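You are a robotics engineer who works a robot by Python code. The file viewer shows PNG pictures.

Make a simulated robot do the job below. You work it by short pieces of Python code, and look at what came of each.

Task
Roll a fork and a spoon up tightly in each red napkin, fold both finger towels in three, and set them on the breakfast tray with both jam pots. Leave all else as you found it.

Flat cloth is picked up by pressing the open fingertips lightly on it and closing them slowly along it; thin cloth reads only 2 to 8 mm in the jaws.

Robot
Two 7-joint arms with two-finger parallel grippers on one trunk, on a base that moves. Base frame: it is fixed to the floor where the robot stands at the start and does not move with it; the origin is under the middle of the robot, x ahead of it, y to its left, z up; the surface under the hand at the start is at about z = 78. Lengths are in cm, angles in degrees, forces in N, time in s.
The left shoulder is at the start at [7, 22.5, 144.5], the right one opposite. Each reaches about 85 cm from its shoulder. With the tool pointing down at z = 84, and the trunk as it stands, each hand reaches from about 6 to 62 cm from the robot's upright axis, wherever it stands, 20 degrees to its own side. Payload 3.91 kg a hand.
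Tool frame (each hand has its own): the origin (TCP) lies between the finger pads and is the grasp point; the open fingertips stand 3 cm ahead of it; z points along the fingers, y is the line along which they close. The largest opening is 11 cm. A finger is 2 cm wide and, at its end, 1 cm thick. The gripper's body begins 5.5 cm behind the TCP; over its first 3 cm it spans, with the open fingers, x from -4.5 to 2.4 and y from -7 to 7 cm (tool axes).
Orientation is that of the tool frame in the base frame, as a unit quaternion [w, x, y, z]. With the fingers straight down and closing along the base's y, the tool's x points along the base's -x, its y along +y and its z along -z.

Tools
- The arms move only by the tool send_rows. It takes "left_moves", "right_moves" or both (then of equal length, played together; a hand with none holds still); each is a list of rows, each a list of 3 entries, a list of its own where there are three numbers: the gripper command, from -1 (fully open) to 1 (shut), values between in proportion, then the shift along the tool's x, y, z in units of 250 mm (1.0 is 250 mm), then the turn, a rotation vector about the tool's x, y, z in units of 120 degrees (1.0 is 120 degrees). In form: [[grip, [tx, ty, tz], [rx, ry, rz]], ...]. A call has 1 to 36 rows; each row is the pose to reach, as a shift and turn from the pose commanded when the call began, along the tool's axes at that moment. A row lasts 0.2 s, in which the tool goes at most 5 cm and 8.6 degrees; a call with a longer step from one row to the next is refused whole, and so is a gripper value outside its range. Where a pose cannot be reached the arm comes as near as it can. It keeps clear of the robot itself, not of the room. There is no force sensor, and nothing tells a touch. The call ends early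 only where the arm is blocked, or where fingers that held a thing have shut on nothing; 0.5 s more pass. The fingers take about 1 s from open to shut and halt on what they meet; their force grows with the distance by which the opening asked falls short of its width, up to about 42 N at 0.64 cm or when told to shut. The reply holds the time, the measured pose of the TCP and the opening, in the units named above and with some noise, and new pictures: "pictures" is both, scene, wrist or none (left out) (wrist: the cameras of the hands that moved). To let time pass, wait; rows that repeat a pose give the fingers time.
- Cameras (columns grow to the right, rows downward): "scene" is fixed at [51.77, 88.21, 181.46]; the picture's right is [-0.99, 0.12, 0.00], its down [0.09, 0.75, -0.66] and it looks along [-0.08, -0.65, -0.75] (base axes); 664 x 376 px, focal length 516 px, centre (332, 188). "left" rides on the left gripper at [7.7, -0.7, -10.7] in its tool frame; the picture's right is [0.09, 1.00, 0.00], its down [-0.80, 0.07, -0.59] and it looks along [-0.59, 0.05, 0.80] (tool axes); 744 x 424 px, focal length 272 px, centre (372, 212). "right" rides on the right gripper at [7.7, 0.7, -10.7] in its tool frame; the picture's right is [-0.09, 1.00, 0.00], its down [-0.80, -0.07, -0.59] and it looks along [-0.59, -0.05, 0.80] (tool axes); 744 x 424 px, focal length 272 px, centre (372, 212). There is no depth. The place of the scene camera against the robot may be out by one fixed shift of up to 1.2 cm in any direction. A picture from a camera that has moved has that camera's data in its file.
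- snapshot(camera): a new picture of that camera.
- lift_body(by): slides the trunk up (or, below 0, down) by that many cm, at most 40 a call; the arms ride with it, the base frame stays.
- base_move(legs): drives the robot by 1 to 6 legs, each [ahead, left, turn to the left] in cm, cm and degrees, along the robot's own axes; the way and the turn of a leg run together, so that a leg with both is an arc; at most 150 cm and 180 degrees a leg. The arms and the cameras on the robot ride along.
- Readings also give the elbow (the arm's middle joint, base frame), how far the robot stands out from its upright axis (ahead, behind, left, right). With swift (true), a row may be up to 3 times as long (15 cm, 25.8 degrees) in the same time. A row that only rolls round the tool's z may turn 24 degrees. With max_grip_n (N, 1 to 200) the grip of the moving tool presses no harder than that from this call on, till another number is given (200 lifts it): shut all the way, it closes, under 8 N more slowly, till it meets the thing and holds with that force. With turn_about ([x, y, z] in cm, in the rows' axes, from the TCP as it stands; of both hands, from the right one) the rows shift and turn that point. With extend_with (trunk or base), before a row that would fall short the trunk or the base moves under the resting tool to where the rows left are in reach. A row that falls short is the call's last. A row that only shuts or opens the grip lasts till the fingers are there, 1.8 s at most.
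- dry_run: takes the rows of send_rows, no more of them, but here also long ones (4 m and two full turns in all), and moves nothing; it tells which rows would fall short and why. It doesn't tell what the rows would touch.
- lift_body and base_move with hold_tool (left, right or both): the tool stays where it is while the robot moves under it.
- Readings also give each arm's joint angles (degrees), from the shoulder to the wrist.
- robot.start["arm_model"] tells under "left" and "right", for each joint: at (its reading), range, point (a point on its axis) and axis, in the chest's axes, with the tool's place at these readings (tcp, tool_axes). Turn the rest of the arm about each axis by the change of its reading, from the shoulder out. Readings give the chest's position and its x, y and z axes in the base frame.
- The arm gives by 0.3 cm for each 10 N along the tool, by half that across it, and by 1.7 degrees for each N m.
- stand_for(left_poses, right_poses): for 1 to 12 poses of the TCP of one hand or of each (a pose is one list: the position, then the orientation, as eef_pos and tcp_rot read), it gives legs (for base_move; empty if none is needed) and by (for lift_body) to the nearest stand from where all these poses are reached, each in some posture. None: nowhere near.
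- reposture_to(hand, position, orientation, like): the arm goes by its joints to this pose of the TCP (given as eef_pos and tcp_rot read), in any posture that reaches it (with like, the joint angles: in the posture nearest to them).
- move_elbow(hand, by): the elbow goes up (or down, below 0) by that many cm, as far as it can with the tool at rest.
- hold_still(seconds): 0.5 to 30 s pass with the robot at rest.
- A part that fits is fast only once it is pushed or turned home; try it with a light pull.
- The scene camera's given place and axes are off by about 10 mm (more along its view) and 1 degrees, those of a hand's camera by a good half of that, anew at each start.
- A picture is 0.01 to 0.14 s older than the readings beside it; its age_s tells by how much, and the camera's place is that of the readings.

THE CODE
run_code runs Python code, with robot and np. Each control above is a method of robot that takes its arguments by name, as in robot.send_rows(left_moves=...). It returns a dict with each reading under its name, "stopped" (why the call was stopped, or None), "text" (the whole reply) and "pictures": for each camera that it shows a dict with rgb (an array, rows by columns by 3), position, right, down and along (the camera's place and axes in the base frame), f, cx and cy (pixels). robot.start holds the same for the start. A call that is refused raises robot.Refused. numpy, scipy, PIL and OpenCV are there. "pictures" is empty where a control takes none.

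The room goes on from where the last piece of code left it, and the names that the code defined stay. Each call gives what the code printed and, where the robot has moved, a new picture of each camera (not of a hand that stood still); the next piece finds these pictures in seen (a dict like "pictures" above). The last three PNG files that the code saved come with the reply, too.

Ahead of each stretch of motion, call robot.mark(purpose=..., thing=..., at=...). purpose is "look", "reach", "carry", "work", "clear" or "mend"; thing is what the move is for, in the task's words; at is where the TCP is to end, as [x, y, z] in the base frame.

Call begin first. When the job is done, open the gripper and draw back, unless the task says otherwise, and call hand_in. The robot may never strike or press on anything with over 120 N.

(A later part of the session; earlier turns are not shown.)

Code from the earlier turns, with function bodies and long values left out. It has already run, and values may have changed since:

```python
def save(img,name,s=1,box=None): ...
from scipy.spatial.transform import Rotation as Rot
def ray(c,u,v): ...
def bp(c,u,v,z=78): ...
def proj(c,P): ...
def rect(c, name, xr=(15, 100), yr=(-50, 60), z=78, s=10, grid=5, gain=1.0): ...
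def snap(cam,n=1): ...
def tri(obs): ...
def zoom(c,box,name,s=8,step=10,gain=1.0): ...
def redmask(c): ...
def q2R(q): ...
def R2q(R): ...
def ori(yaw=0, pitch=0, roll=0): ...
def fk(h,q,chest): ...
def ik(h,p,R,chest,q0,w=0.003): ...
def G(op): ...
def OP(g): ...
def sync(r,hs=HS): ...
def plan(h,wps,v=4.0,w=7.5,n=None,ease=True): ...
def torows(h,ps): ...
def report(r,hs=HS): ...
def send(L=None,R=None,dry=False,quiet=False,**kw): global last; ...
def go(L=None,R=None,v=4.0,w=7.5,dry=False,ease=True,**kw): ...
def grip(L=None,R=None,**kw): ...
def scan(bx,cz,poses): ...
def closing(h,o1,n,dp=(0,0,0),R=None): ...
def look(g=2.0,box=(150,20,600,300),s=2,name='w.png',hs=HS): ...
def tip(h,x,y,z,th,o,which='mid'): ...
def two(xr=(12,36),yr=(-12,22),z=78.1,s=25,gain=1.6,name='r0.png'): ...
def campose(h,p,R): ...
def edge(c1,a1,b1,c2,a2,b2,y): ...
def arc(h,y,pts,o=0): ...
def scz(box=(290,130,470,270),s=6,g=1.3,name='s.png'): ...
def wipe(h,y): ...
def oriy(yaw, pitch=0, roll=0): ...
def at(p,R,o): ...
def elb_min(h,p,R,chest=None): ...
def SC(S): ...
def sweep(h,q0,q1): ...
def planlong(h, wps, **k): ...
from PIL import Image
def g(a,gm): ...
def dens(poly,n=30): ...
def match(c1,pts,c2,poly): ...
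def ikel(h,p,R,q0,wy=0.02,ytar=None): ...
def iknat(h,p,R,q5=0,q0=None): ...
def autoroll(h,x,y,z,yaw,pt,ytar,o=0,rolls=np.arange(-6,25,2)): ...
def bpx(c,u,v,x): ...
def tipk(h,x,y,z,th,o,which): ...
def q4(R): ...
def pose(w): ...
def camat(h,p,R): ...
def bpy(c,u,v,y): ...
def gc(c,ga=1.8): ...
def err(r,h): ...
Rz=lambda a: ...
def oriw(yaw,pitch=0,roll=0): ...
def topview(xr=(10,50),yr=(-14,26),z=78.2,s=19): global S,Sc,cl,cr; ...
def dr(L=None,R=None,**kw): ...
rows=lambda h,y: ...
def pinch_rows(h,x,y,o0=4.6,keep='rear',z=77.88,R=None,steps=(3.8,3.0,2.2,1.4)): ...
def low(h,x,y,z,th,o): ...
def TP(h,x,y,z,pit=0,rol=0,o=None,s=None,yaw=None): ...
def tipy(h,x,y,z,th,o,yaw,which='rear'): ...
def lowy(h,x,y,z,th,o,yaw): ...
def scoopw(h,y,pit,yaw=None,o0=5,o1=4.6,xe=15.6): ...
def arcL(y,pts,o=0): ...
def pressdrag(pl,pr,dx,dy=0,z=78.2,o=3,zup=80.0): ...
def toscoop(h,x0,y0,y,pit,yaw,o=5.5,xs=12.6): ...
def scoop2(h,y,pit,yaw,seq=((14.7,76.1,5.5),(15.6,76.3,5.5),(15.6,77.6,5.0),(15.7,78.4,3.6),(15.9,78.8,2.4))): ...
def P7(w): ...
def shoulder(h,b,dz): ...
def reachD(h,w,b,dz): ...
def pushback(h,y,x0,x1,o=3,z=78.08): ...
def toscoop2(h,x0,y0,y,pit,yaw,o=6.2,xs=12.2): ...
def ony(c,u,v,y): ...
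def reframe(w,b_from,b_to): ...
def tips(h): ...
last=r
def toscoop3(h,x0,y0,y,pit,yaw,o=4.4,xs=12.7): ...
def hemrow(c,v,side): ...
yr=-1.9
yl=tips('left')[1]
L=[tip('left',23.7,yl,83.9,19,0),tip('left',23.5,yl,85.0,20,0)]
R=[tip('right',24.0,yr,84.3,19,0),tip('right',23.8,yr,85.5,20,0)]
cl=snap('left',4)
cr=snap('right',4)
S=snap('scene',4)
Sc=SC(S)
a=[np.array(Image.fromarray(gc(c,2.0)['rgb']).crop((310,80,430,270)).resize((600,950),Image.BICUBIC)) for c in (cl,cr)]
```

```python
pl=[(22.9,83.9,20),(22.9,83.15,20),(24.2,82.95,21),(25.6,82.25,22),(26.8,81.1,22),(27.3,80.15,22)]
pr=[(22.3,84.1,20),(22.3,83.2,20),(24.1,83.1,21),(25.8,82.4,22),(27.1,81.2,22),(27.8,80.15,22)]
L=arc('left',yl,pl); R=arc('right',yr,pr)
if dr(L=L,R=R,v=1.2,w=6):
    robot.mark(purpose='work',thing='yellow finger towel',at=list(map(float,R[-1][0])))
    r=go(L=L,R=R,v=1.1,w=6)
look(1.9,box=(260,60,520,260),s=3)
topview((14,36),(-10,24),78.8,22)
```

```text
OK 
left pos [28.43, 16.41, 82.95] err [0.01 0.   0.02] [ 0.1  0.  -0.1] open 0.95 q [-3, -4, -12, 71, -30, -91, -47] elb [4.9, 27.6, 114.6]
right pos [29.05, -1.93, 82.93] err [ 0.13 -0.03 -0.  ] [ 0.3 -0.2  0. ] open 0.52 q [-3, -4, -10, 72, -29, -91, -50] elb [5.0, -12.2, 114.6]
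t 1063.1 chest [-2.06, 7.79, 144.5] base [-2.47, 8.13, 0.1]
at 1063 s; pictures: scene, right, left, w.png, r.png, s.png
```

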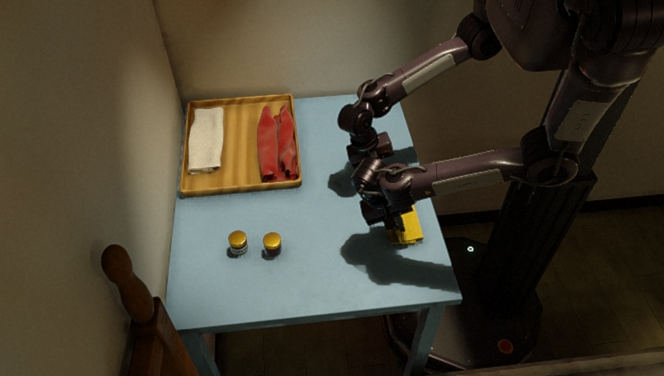

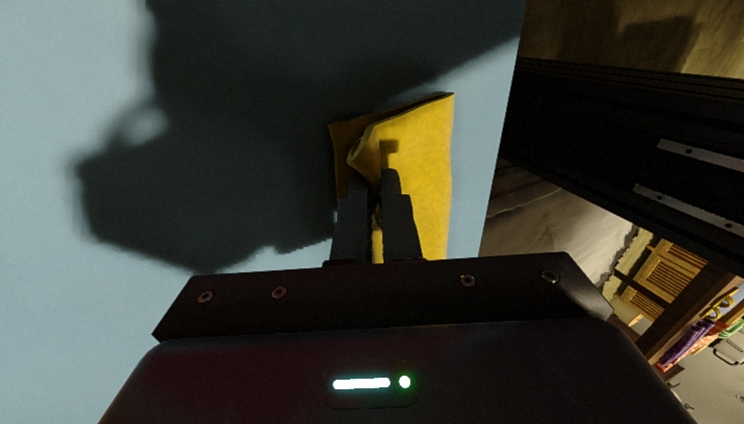

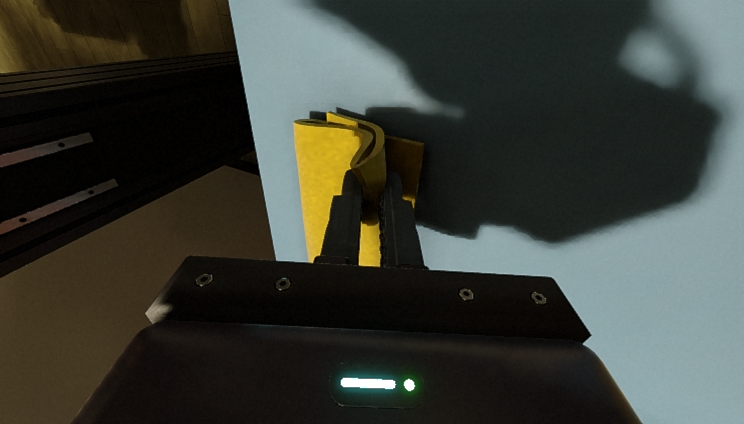

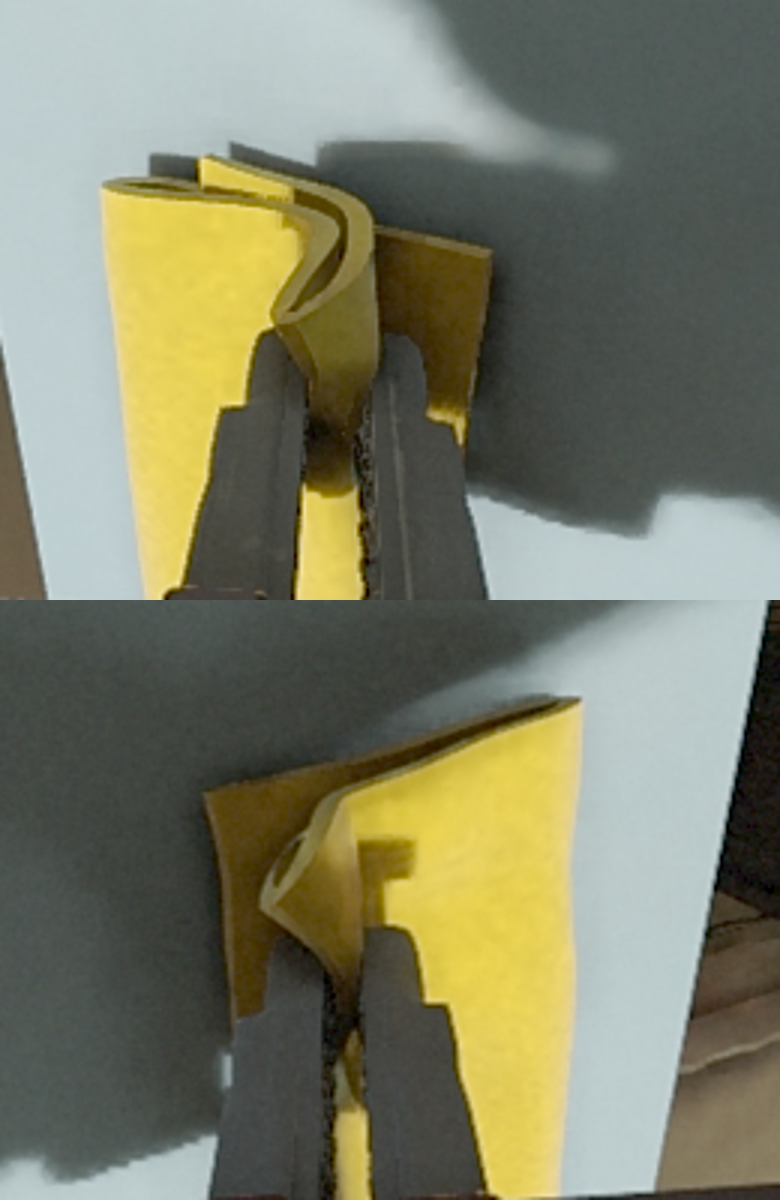

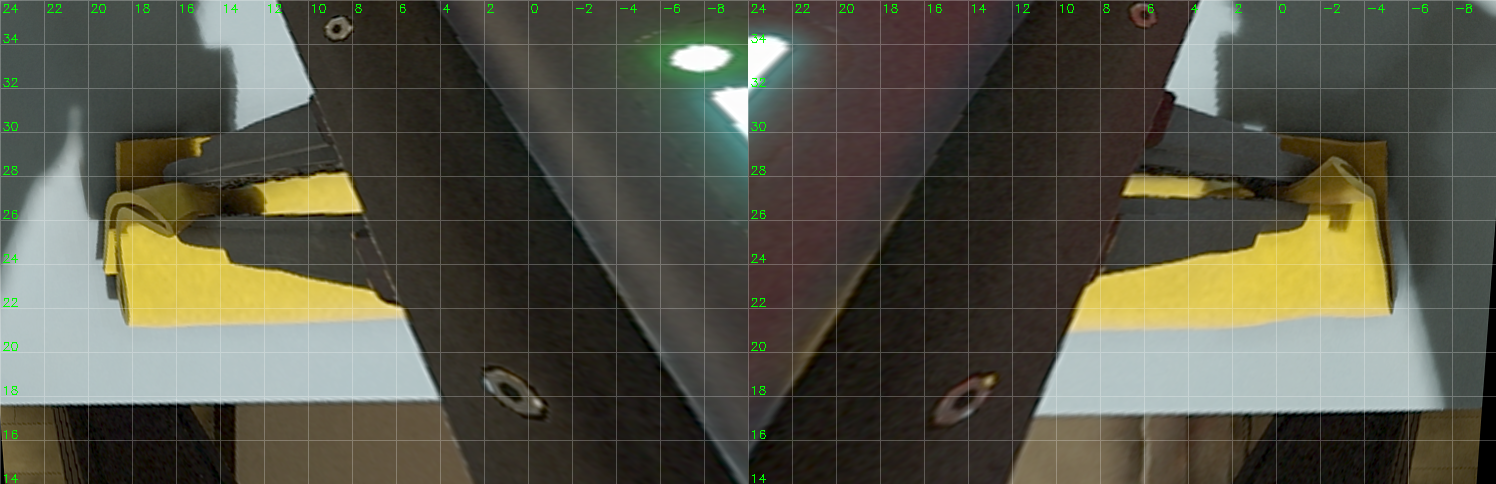

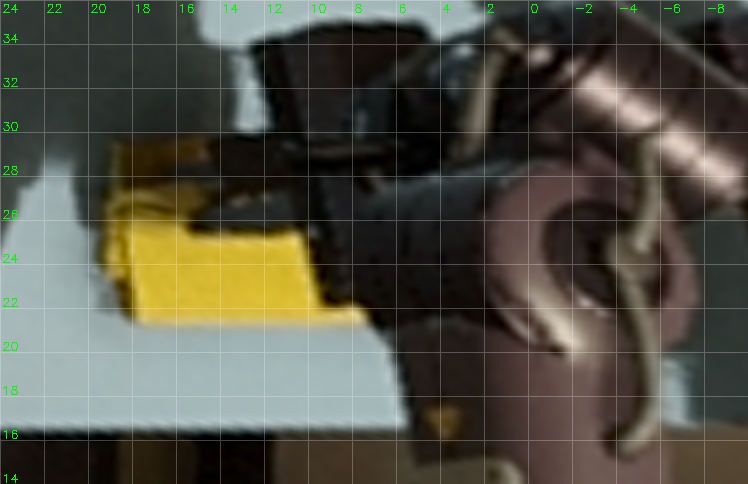

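```python
L=[tip('left',28.1,yl,80.8,21,5.0),tip('left',29.2,yl,81.9,16,5.5),tip('left',31.5,yl-0.5,82.8,8,4)]
R=[tip('right',28.5,yr,80.8,21,5.0),tip('right',29.5,yr,81.9,16,5.5),tip('right',31.5,yr+0.7,82.8,8,4)]
robot.mark(purpose='clear',thing='yellow finger towel',at=list(map(float,R[-1][0])))
r=grip(L=3.0,R=3.0,quiet=True)
r=go(L=L,R=R,v=1.3,w=6)
look(1.7,box=(220,60,520,260),s=2.8)
topview((14,36),(-10,24),79.2,22)
```

```text
left pos [31.91, 15.94, 85.76] err [-0.01  0.03 -0.01] [-0.2  0.2  0. ] open 4.16 q [-5, 2, -19, 83, -29, -84, -42] elb [3.7, 30.6, 114.5]
right pos [31.94, -1.29, 85.67] err [ 0.02 -0.09 -0.1 ] [0.3 0.1 0.1] open 4.0 q [-6, 2, -18, 83, -27, -84, -45] elb [3.3, -15.1, 114.5]
t 1066.2 chest [-2.1, 7.79, 144.49] base [-2.47, 8.13, 0.1]
at 1066 s; pictures: scene, right, left, w.png, r.png, s.png
```

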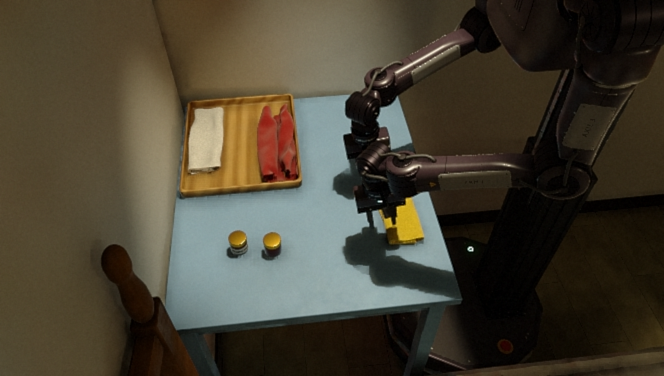

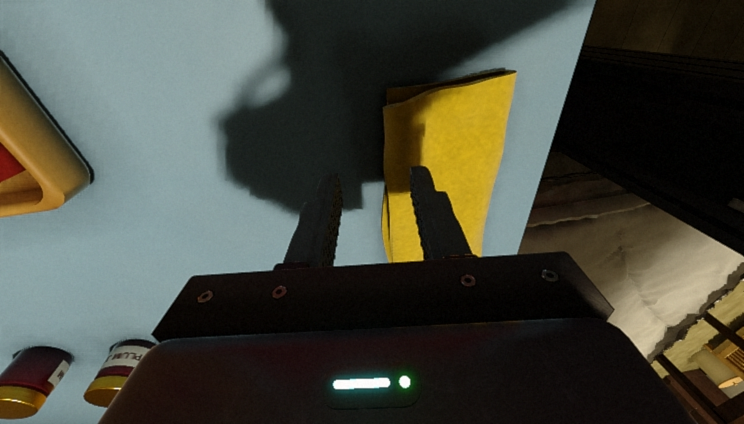

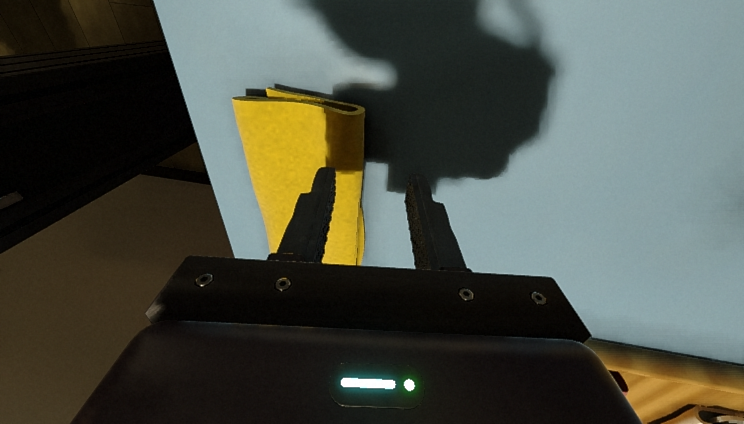

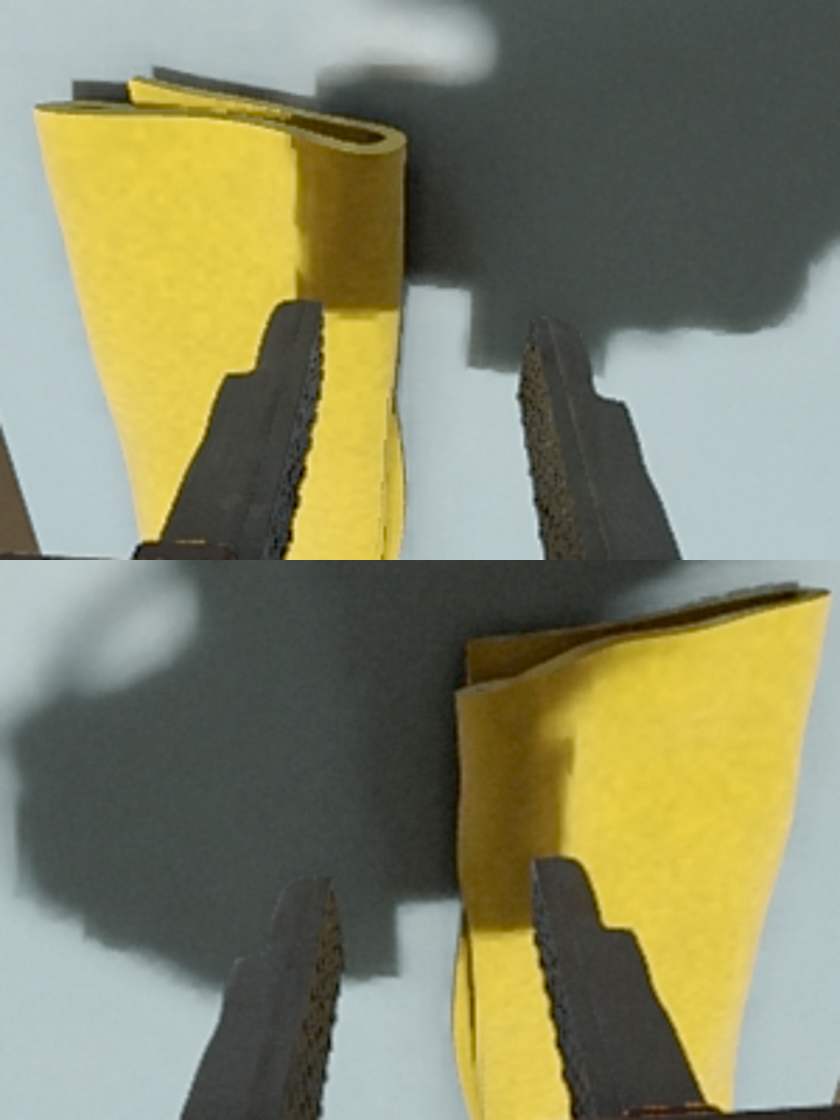

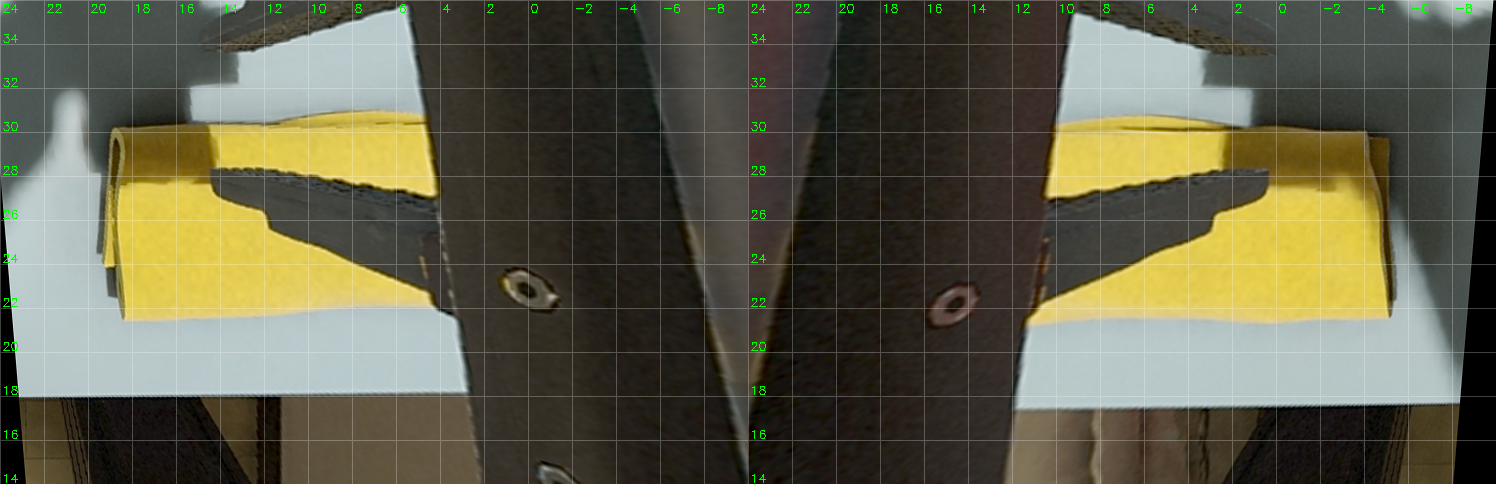

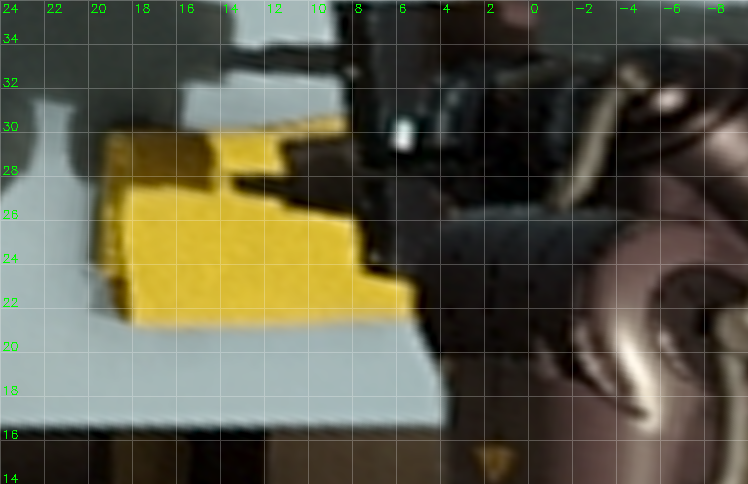

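```python
La,Lb=pushback('left',13.0,33.8,24.9); Ra,Rb=pushback('right',1.0,33.8,24.9)
if dr(L=La+Lb,R=Ra+Rb,v=2):
    robot.mark(purpose='reach',thing='yellow finger towel',at=list(map(float,Ra[-1][0])))
    r=go(L=La,R=Ra,v=2.2,quiet=True); print(err(r,'left'),err(r,'right'))
    robot.mark(purpose='work',thing='yellow finger towel',at=list(map(float,Rb[-1][0])))
    r=go(L=Lb,R=Rb,v=1.3)
look(1.7,box=(100,20,650,280),s=1.7)
topview((10,32),(-10,24),78.8,22)
```

```text
OK 
[ 0.03  0.03 -0.01] [-0.02 -0.08 -0.05]
left pos [24.89, 13.01, 81.04] err [-0.01  0.01 -0.04] [-0.   0.3  0.2] open 2.95 q [-8, 14, -43, 84, -13, -68, -33] elb [2.0, 36.3, 115.2]
right pos [24.85, 0.97, 81.01] err [-0.05 -0.03 -0.07] [0.3 0.3 0. ] open 2.99 q [-10, 15, -40, 85, -13, -68, -36] elb [0.9, -21.1, 115.4]
t 1069.6 chest [-2.2, 7.78, 144.49] base [-2.47, 8.13, 0.1]
at 1070 s; pictures: scene, right, left, w.png, r.png, s.png
```

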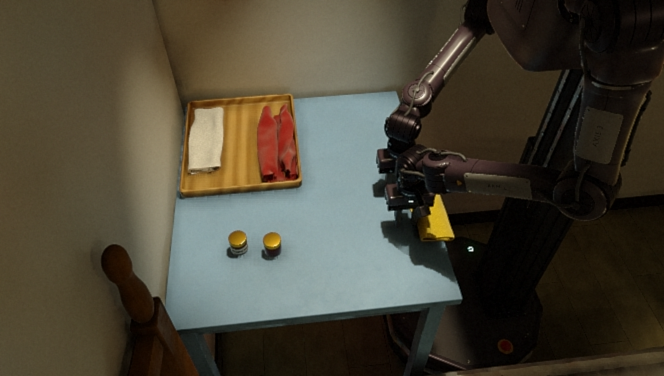

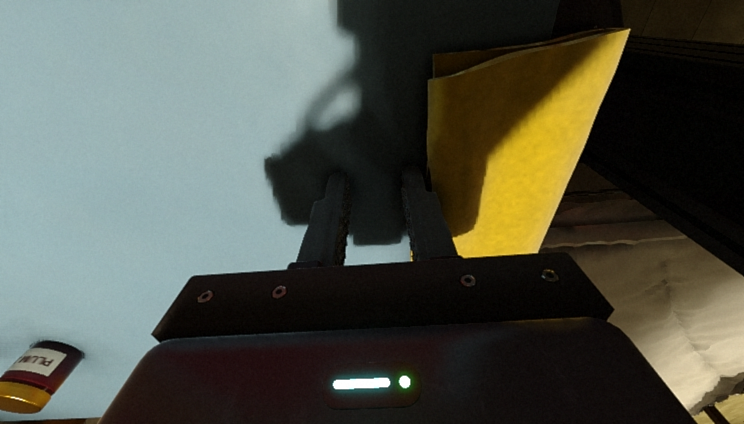

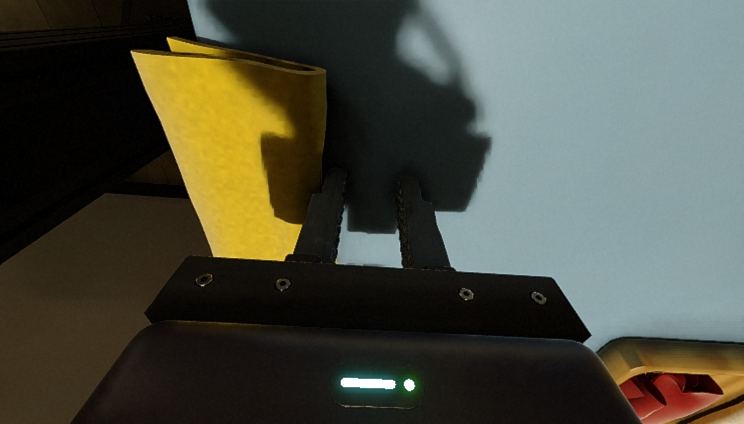

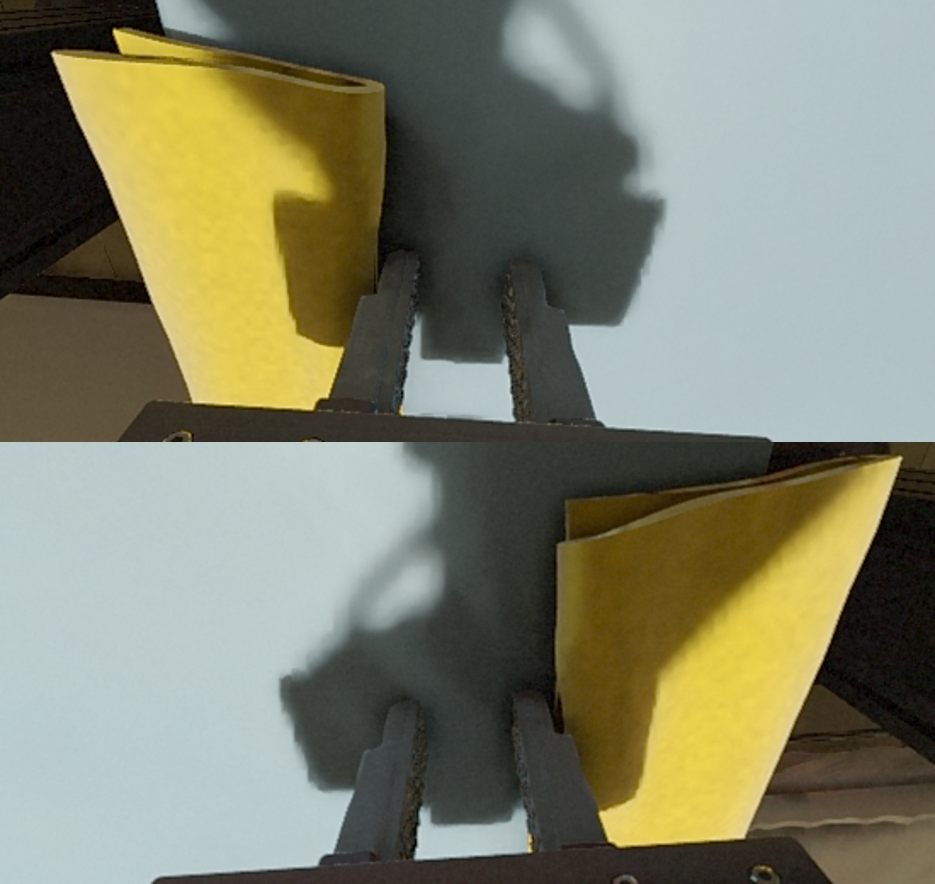

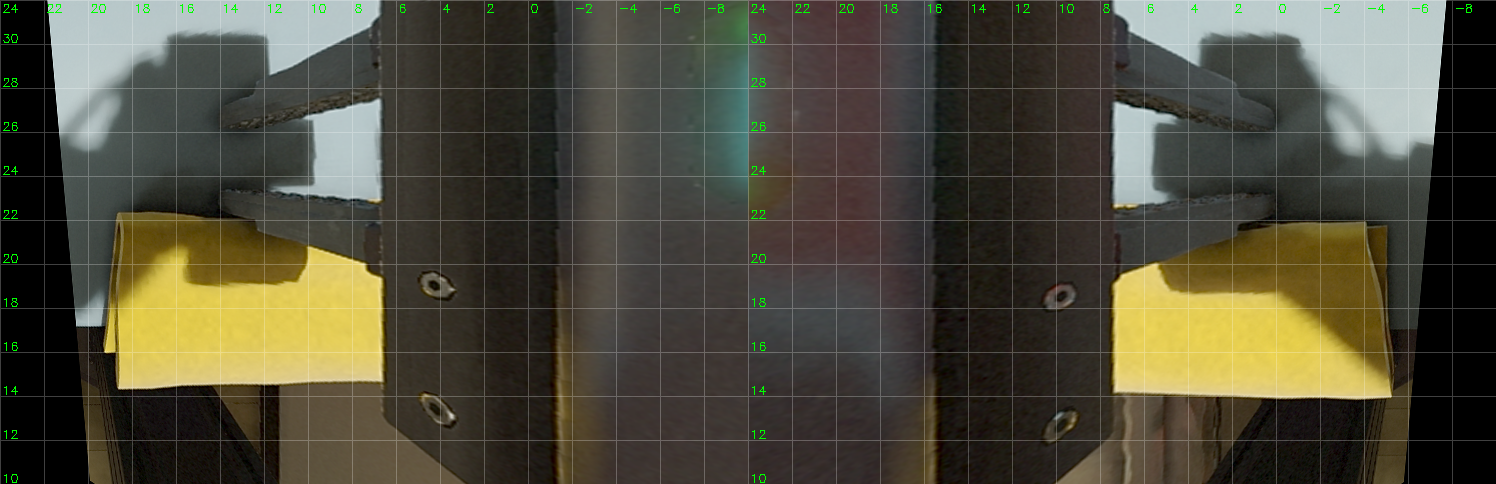

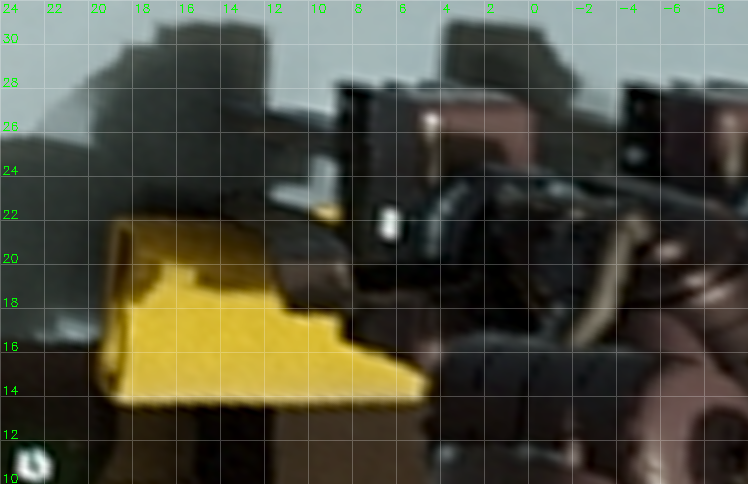

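```python
L2=toscoop2('left',24.9,13.0,16.0,-41,-80,o=6.6); R2=toscoop2('right',24.9,1.0,0.2,-41,80,o=6.6)
if dr(L=L2,R=R2,v=2.6,w=7):
    robot.mark(purpose='reach',thing='yellow finger towel',at=list(map(float,R2[-1][0])))
    r=go(L=L2,R=R2,v=2.6,w=7)
look(1.3,box=(230,60,530,300),s=2.4)
c=scz((360,140,490,270),6)
```

```text
OK 
left pos [12.75, 16.62, 80.58] err [ 0.07  0.05 -0.02] [ 0.1  0.  -0.1] open 6.46 q [-6, 23, -101, 75, 69, -35, -31] elb [1.3, 40.4, 116.3]
right pos [12.68, -0.47, 80.55] err [-0.   -0.1  -0.05] [ 0.4 -0.1  0. ] open 6.44 q [-3, 22, -106, 74, 71, -38, -28] elb [2.5, -24.2, 116.0]
t 1072.9 chest [-2.38, 7.79, 144.44] base [-2.47, 8.13, 0.1]
at 1073 s; pictures: scene, right, left, w.png, s.png
```

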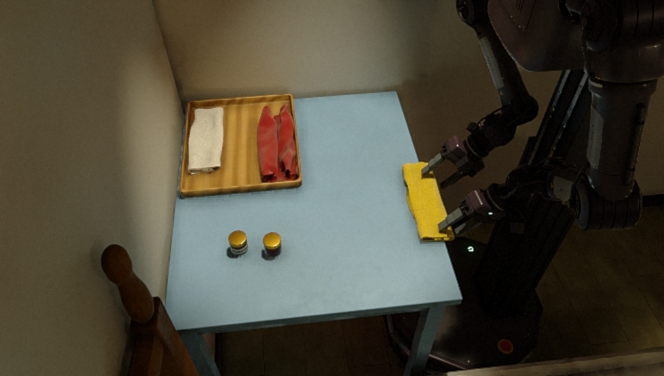

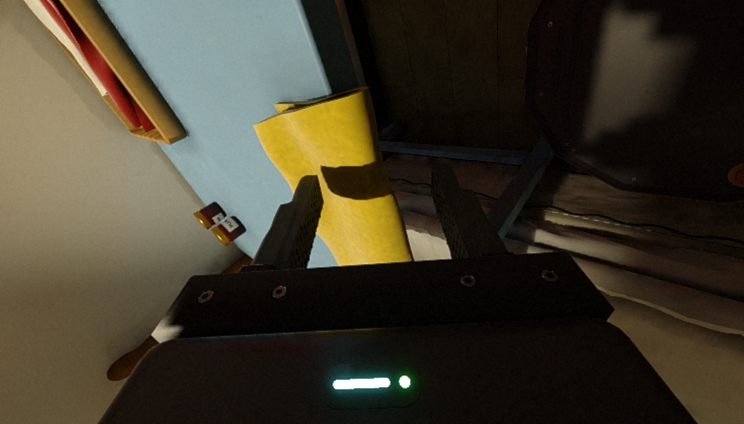

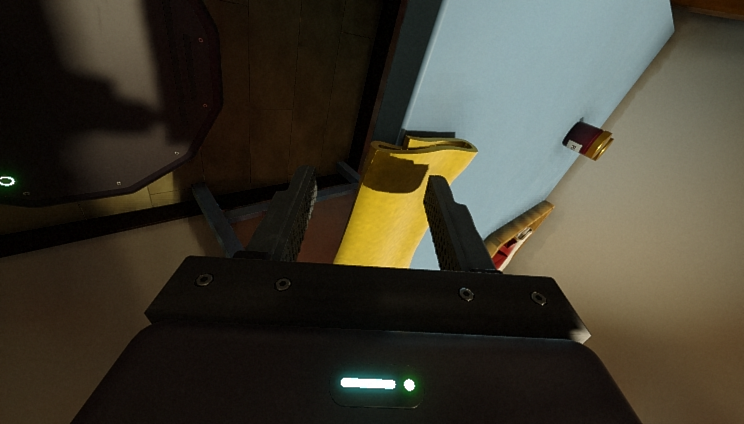

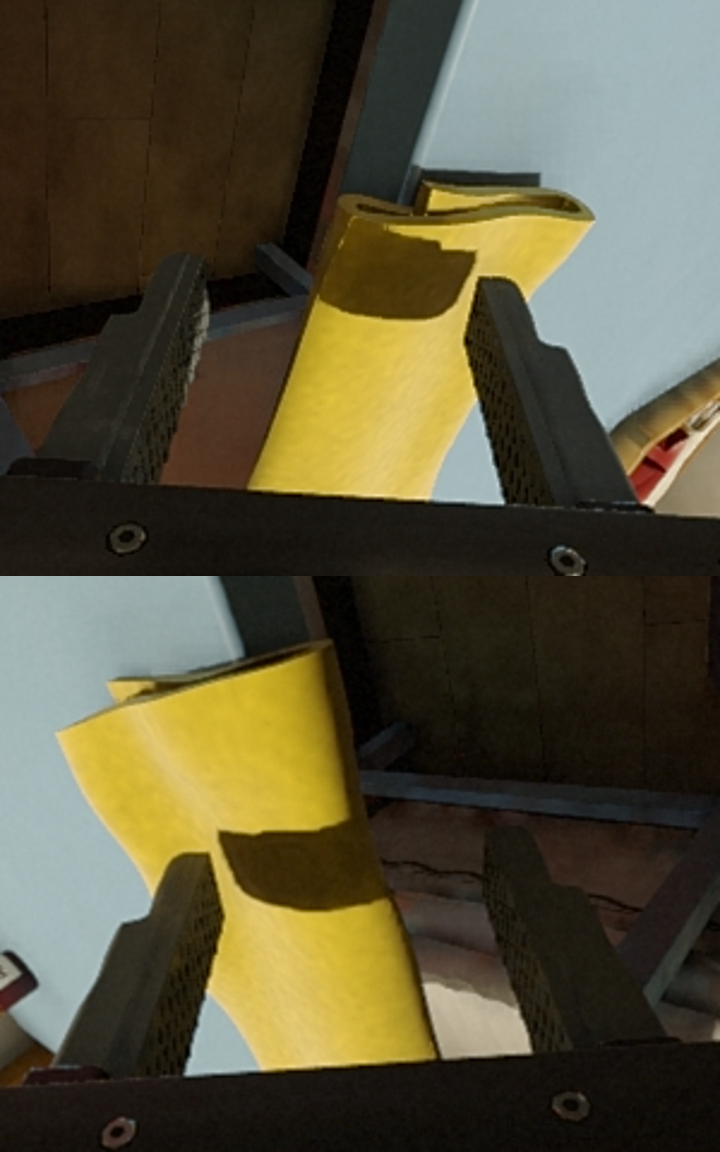

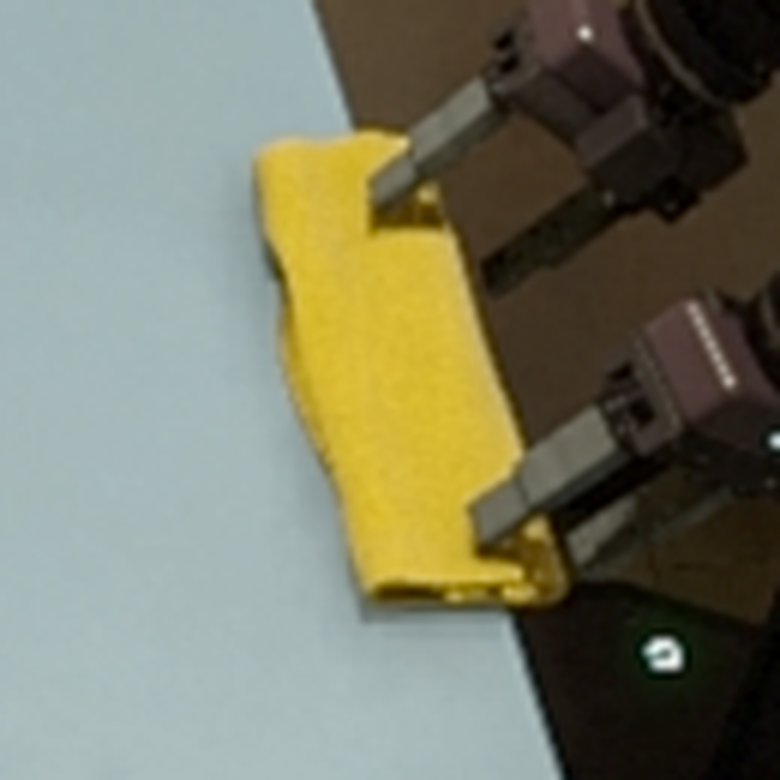

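```python
seq=((13.4,75.6,7.4),(15.6,75.4,7.4),(15.45,77.2,5.9),(15.6,78.3,4.0),(16.0,78.8,2.8))
L=scoop2('left',16.0,-41,-80,seq); R=scoop2('right',0.2,-41,80,seq)
if dr(L=L,R=R,v=1.3):
    robot.mark(purpose='reach',thing='yellow finger towel',at=list(map(float,R[-1][0])))
    r=go(L=L,R=R,v=1.3,quiet=True)
    print(err(r,'left'),err(r,'right'),r['stopped'])
    r=grip(L=0,R=0,max_grip_n=15)
look(1.3,box=(250,70,500,280),s=2.6)
c=scz((360,140,490,270),6)
```

```text
OK 
[ 0.0476357   0.03689255 -0.02865757] [-0.0023643  -0.06689255 -0.02865757] None
left pos [15.05, 16.24, 81.95] err [-0.02 -0.   -0.02] [0.2 0.3 0. ] open 0.65 q [-4, 25, -99, 80, 69, -37, -34] elb [2.1, 41.1, 116.5]
right pos [15.11, -0.1, 81.86] err [ 0.04 -0.06 -0.11] [ 0.4 -0.   0.3] open 0.65 q [-1, 24, -104, 78, 70, -39, -31] elb [3.5, -25.1, 116.3]
t 1080.0 chest [-2.36, 7.78, 144.44] base [-2.47, 8.13, 0.1]
at 1080 s; pictures: scene, right, left, w.png, s.png
```

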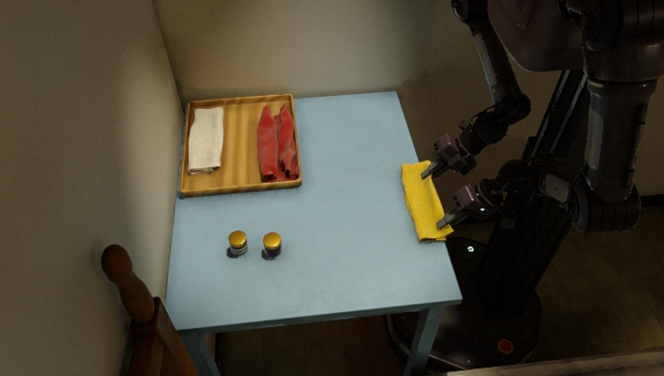

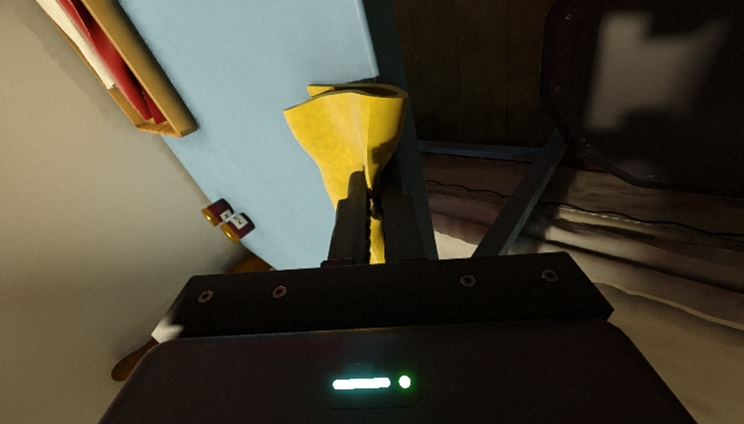

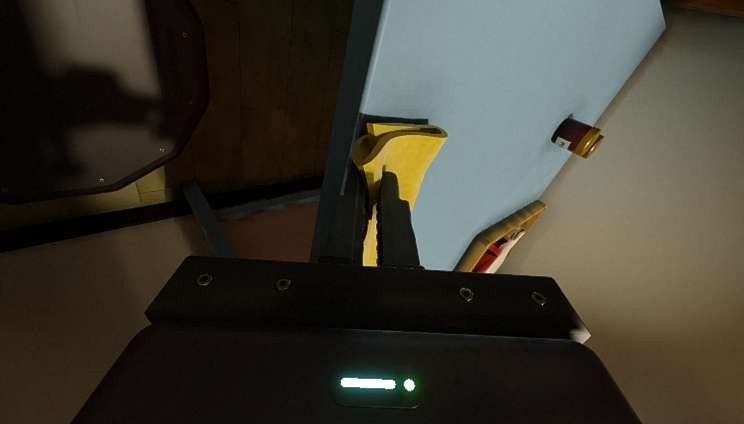

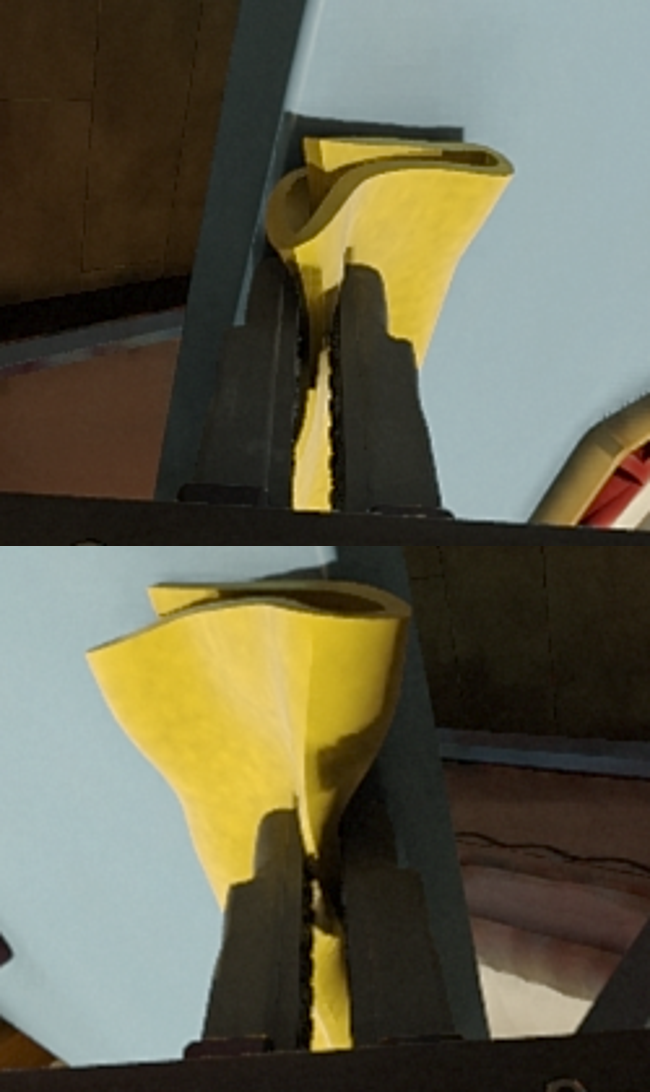

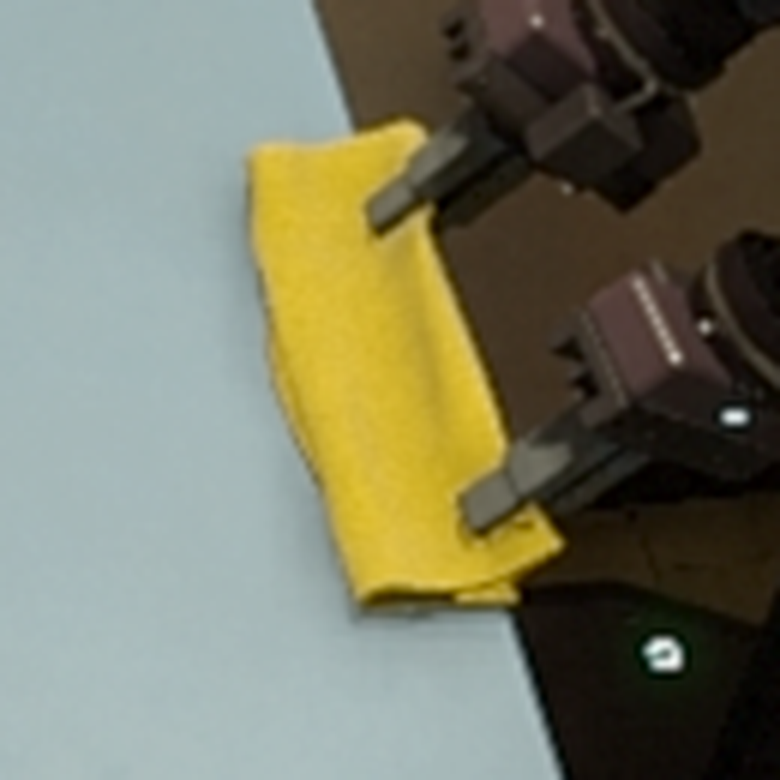

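```python
yl=tips('left')[1]; yr=tips('right')[1]; SP=yl-yr; print(yl,yr)
pts=[(18.5,80.8,-43,80),(22.5,83.0,-49,83),(28,85.8,-57,86),(35,88.5,-64,88)]
L=[tipy('left',x,yl,z,p,0,-yw,'mid') for x,z,p,yw in pts]; R=[tipy('right',x,yr,z,p,0,yw,'mid') for x,z,p,yw in pts]
for x,z,p,yw in pts:
    t=np.radians(-p); print('body corner',round(x-7*np.cos(t)-8.5*np.sin(t),1),round(z-7*np.sin(t)+8.5*np.cos(t),1))
print(dr(L=L,R=R,v=2.0,w=5))
```

```text
16.24 -0.04
body corner 7.6 82.2
body corner 11.5 83.3
body corner 17.1 84.6
body corner 24.3 85.9
OK 
True
at 1080 s; pictures: scene
```

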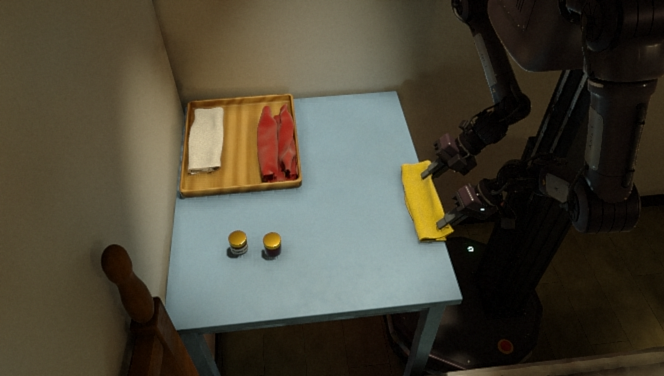

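```python
pts=[(17.3,81.5,-42,80),(18.3,84.5,-45,81),(20.5,87,-49,83),(27,89,-57,86),(36,90,-62,88)]
L=[tipy('left',x,yl,z,p,0,-yw,'mid') for x,z,p,yw in pts]; R=[tipy('right',x,yr,z,p,0,yw,'mid') for x,z,p,yw in pts]
if dr(L=L,R=R,v=2.0,w=5):
    robot.mark(purpose='carry',thing='yellow finger towel',at=list(map(float,R[-1][0])))
    r=go(L=L,R=R,v=2.0,w=5)
look(1.5,box=(250,50,510,280),s=2.6)
c=scz((310,120,460,250),6)
```

```text
OK 
left pos [33.35, 16.27, 91.35] err [-0.    0.03 -0.06] [-0.   0.2  0.2] open 0.61 q [-5, 24, -74, 88, 64, -20, -59] elb [2.7, 41.0, 116.5]
right pos [33.41, -0.09, 91.3] err [ 0.06 -0.05 -0.11] [0.2 0.1 0.1] open 0.59 q [-4, 24, -75, 87, 64, -20, -59] elb [3.0, -25.1, 116.3]
t 1083.2 chest [-2.25, 7.79, 144.51] base [-2.47, 8.13, 0.1]
at 1083 s; pictures: scene, right, left, w.png, s.png
```

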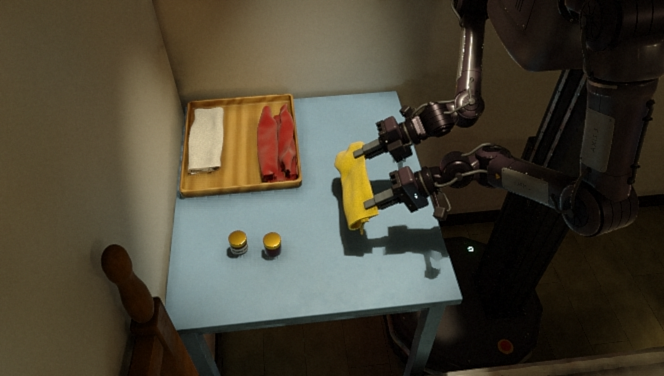

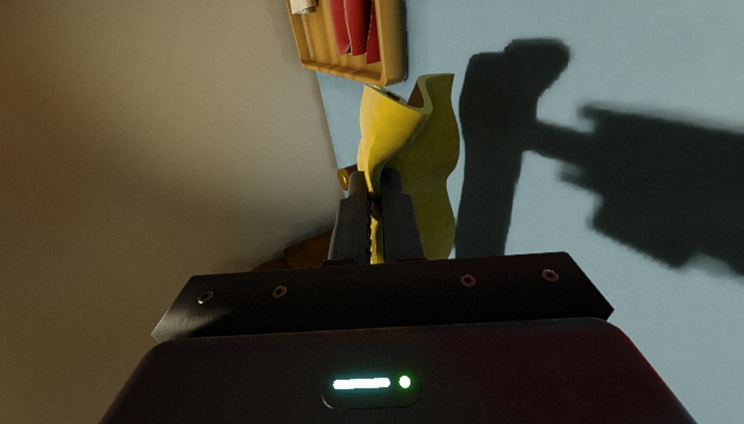

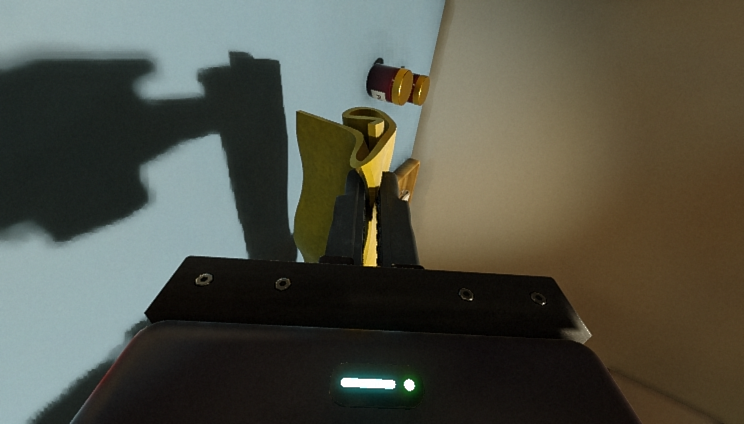

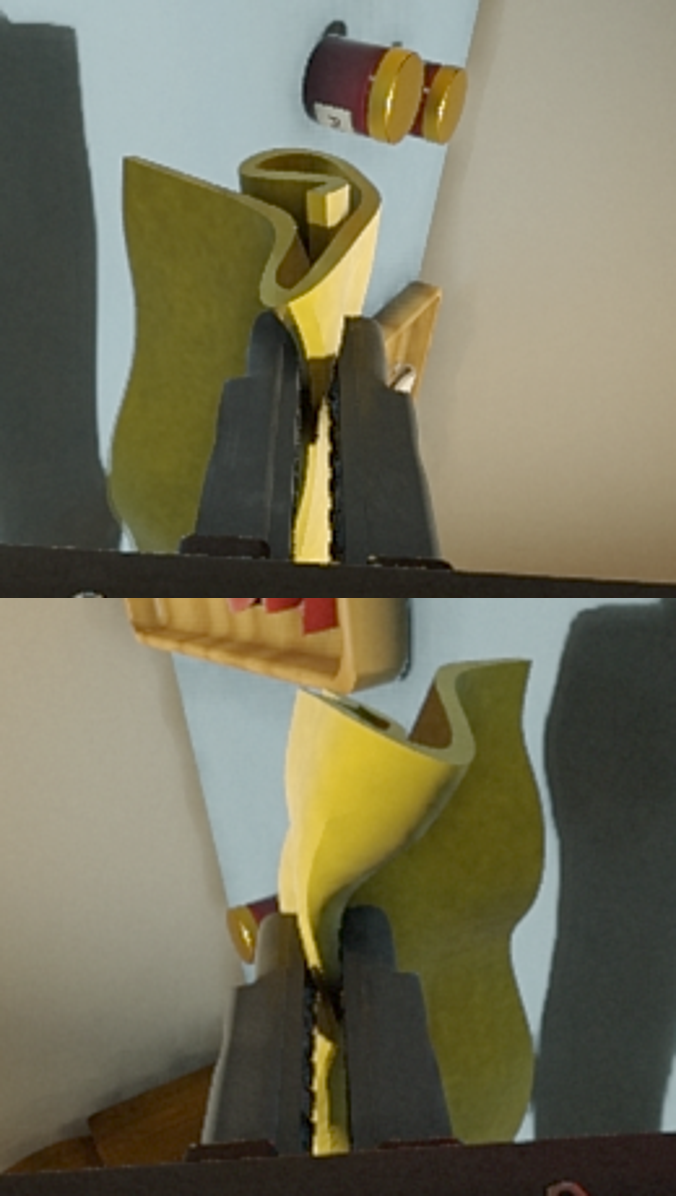

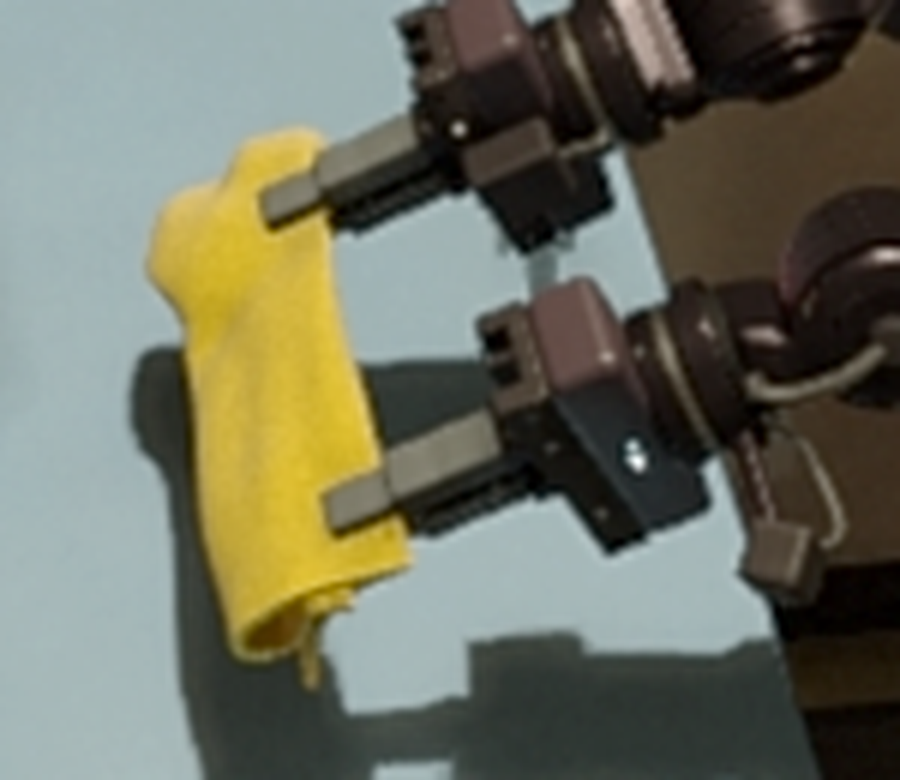

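```python
cl=snap('left',2); cr=snap('right',2); S=snap('scene',3); Sc=SC(S)
print('hem L',tri([(cl,298,110.8),(Sc,362,234.5)]))
for y in (-4,-4.5,-5): print('hem R',ony(cr,453,73.8,y))
print('mid',tri([(cl,293,243),(cr,455,243)]))
B0=last['robot x, y, heading']; B1=(12,1,-16)
L=[reframe(tipy('left',68,-27.5+SP,97.5,-56,0,-88,'mid'),B1,B0)]; R=[reframe(tipy('right',68,-27.5,97.5,-56,0,88,'mid'),B1,B0)]
if dr(L=L,R=R,v=3):
    robot.mark(purpose='carry',thing='yellow finger towel',at=list(map(float,R[-1][0])))
    r=go(L=L,R=R,v=3,w=5)
    print('elbow after base move',reframe((np.array(r['right_elbow']),Rot.identity()),B0,B1)[0])
```

```text
hem L (array([36.82549104, 18.62421313, 83.73832767]), [array([-0.9, -1.5]), array([-0.1, -0.4])])
hem R [37.8 -4.  82.8]
hem R [35.9 -4.5 84.5]
hem R [34.  -5.  86.2]
mid (array([35.66488519,  8.17727389, 83.74206672]), [array([-0.7,  0.1]), array([-0.7, -0. ])])
OK 
left pos [52.41, 11.14, 99.05] err [ 0.08 -0.09 -0.13] [ 0.2  0.1 -0.3] open 0.61 q [16, 2, -60, 73, 61, -43, -69] elb [13.6, 29.4, 115.8]
right pos [56.96, -4.6, 98.96] err [ 0.11 -0.19 -0.22] [0.4 0.1 0. ] open 0.59 q [22, 35, -56, 86, 6, -28, -39] elb [14.9, -30.5, 121.1]
t 1085.8 chest [-1.91, 7.63, 144.43] base [-2.47, 8.13, 0.1]
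elbow after base move [ 17.97606885 -40.93185425 121.1       ]
at 1086 s; pictures: scene, right, left
```

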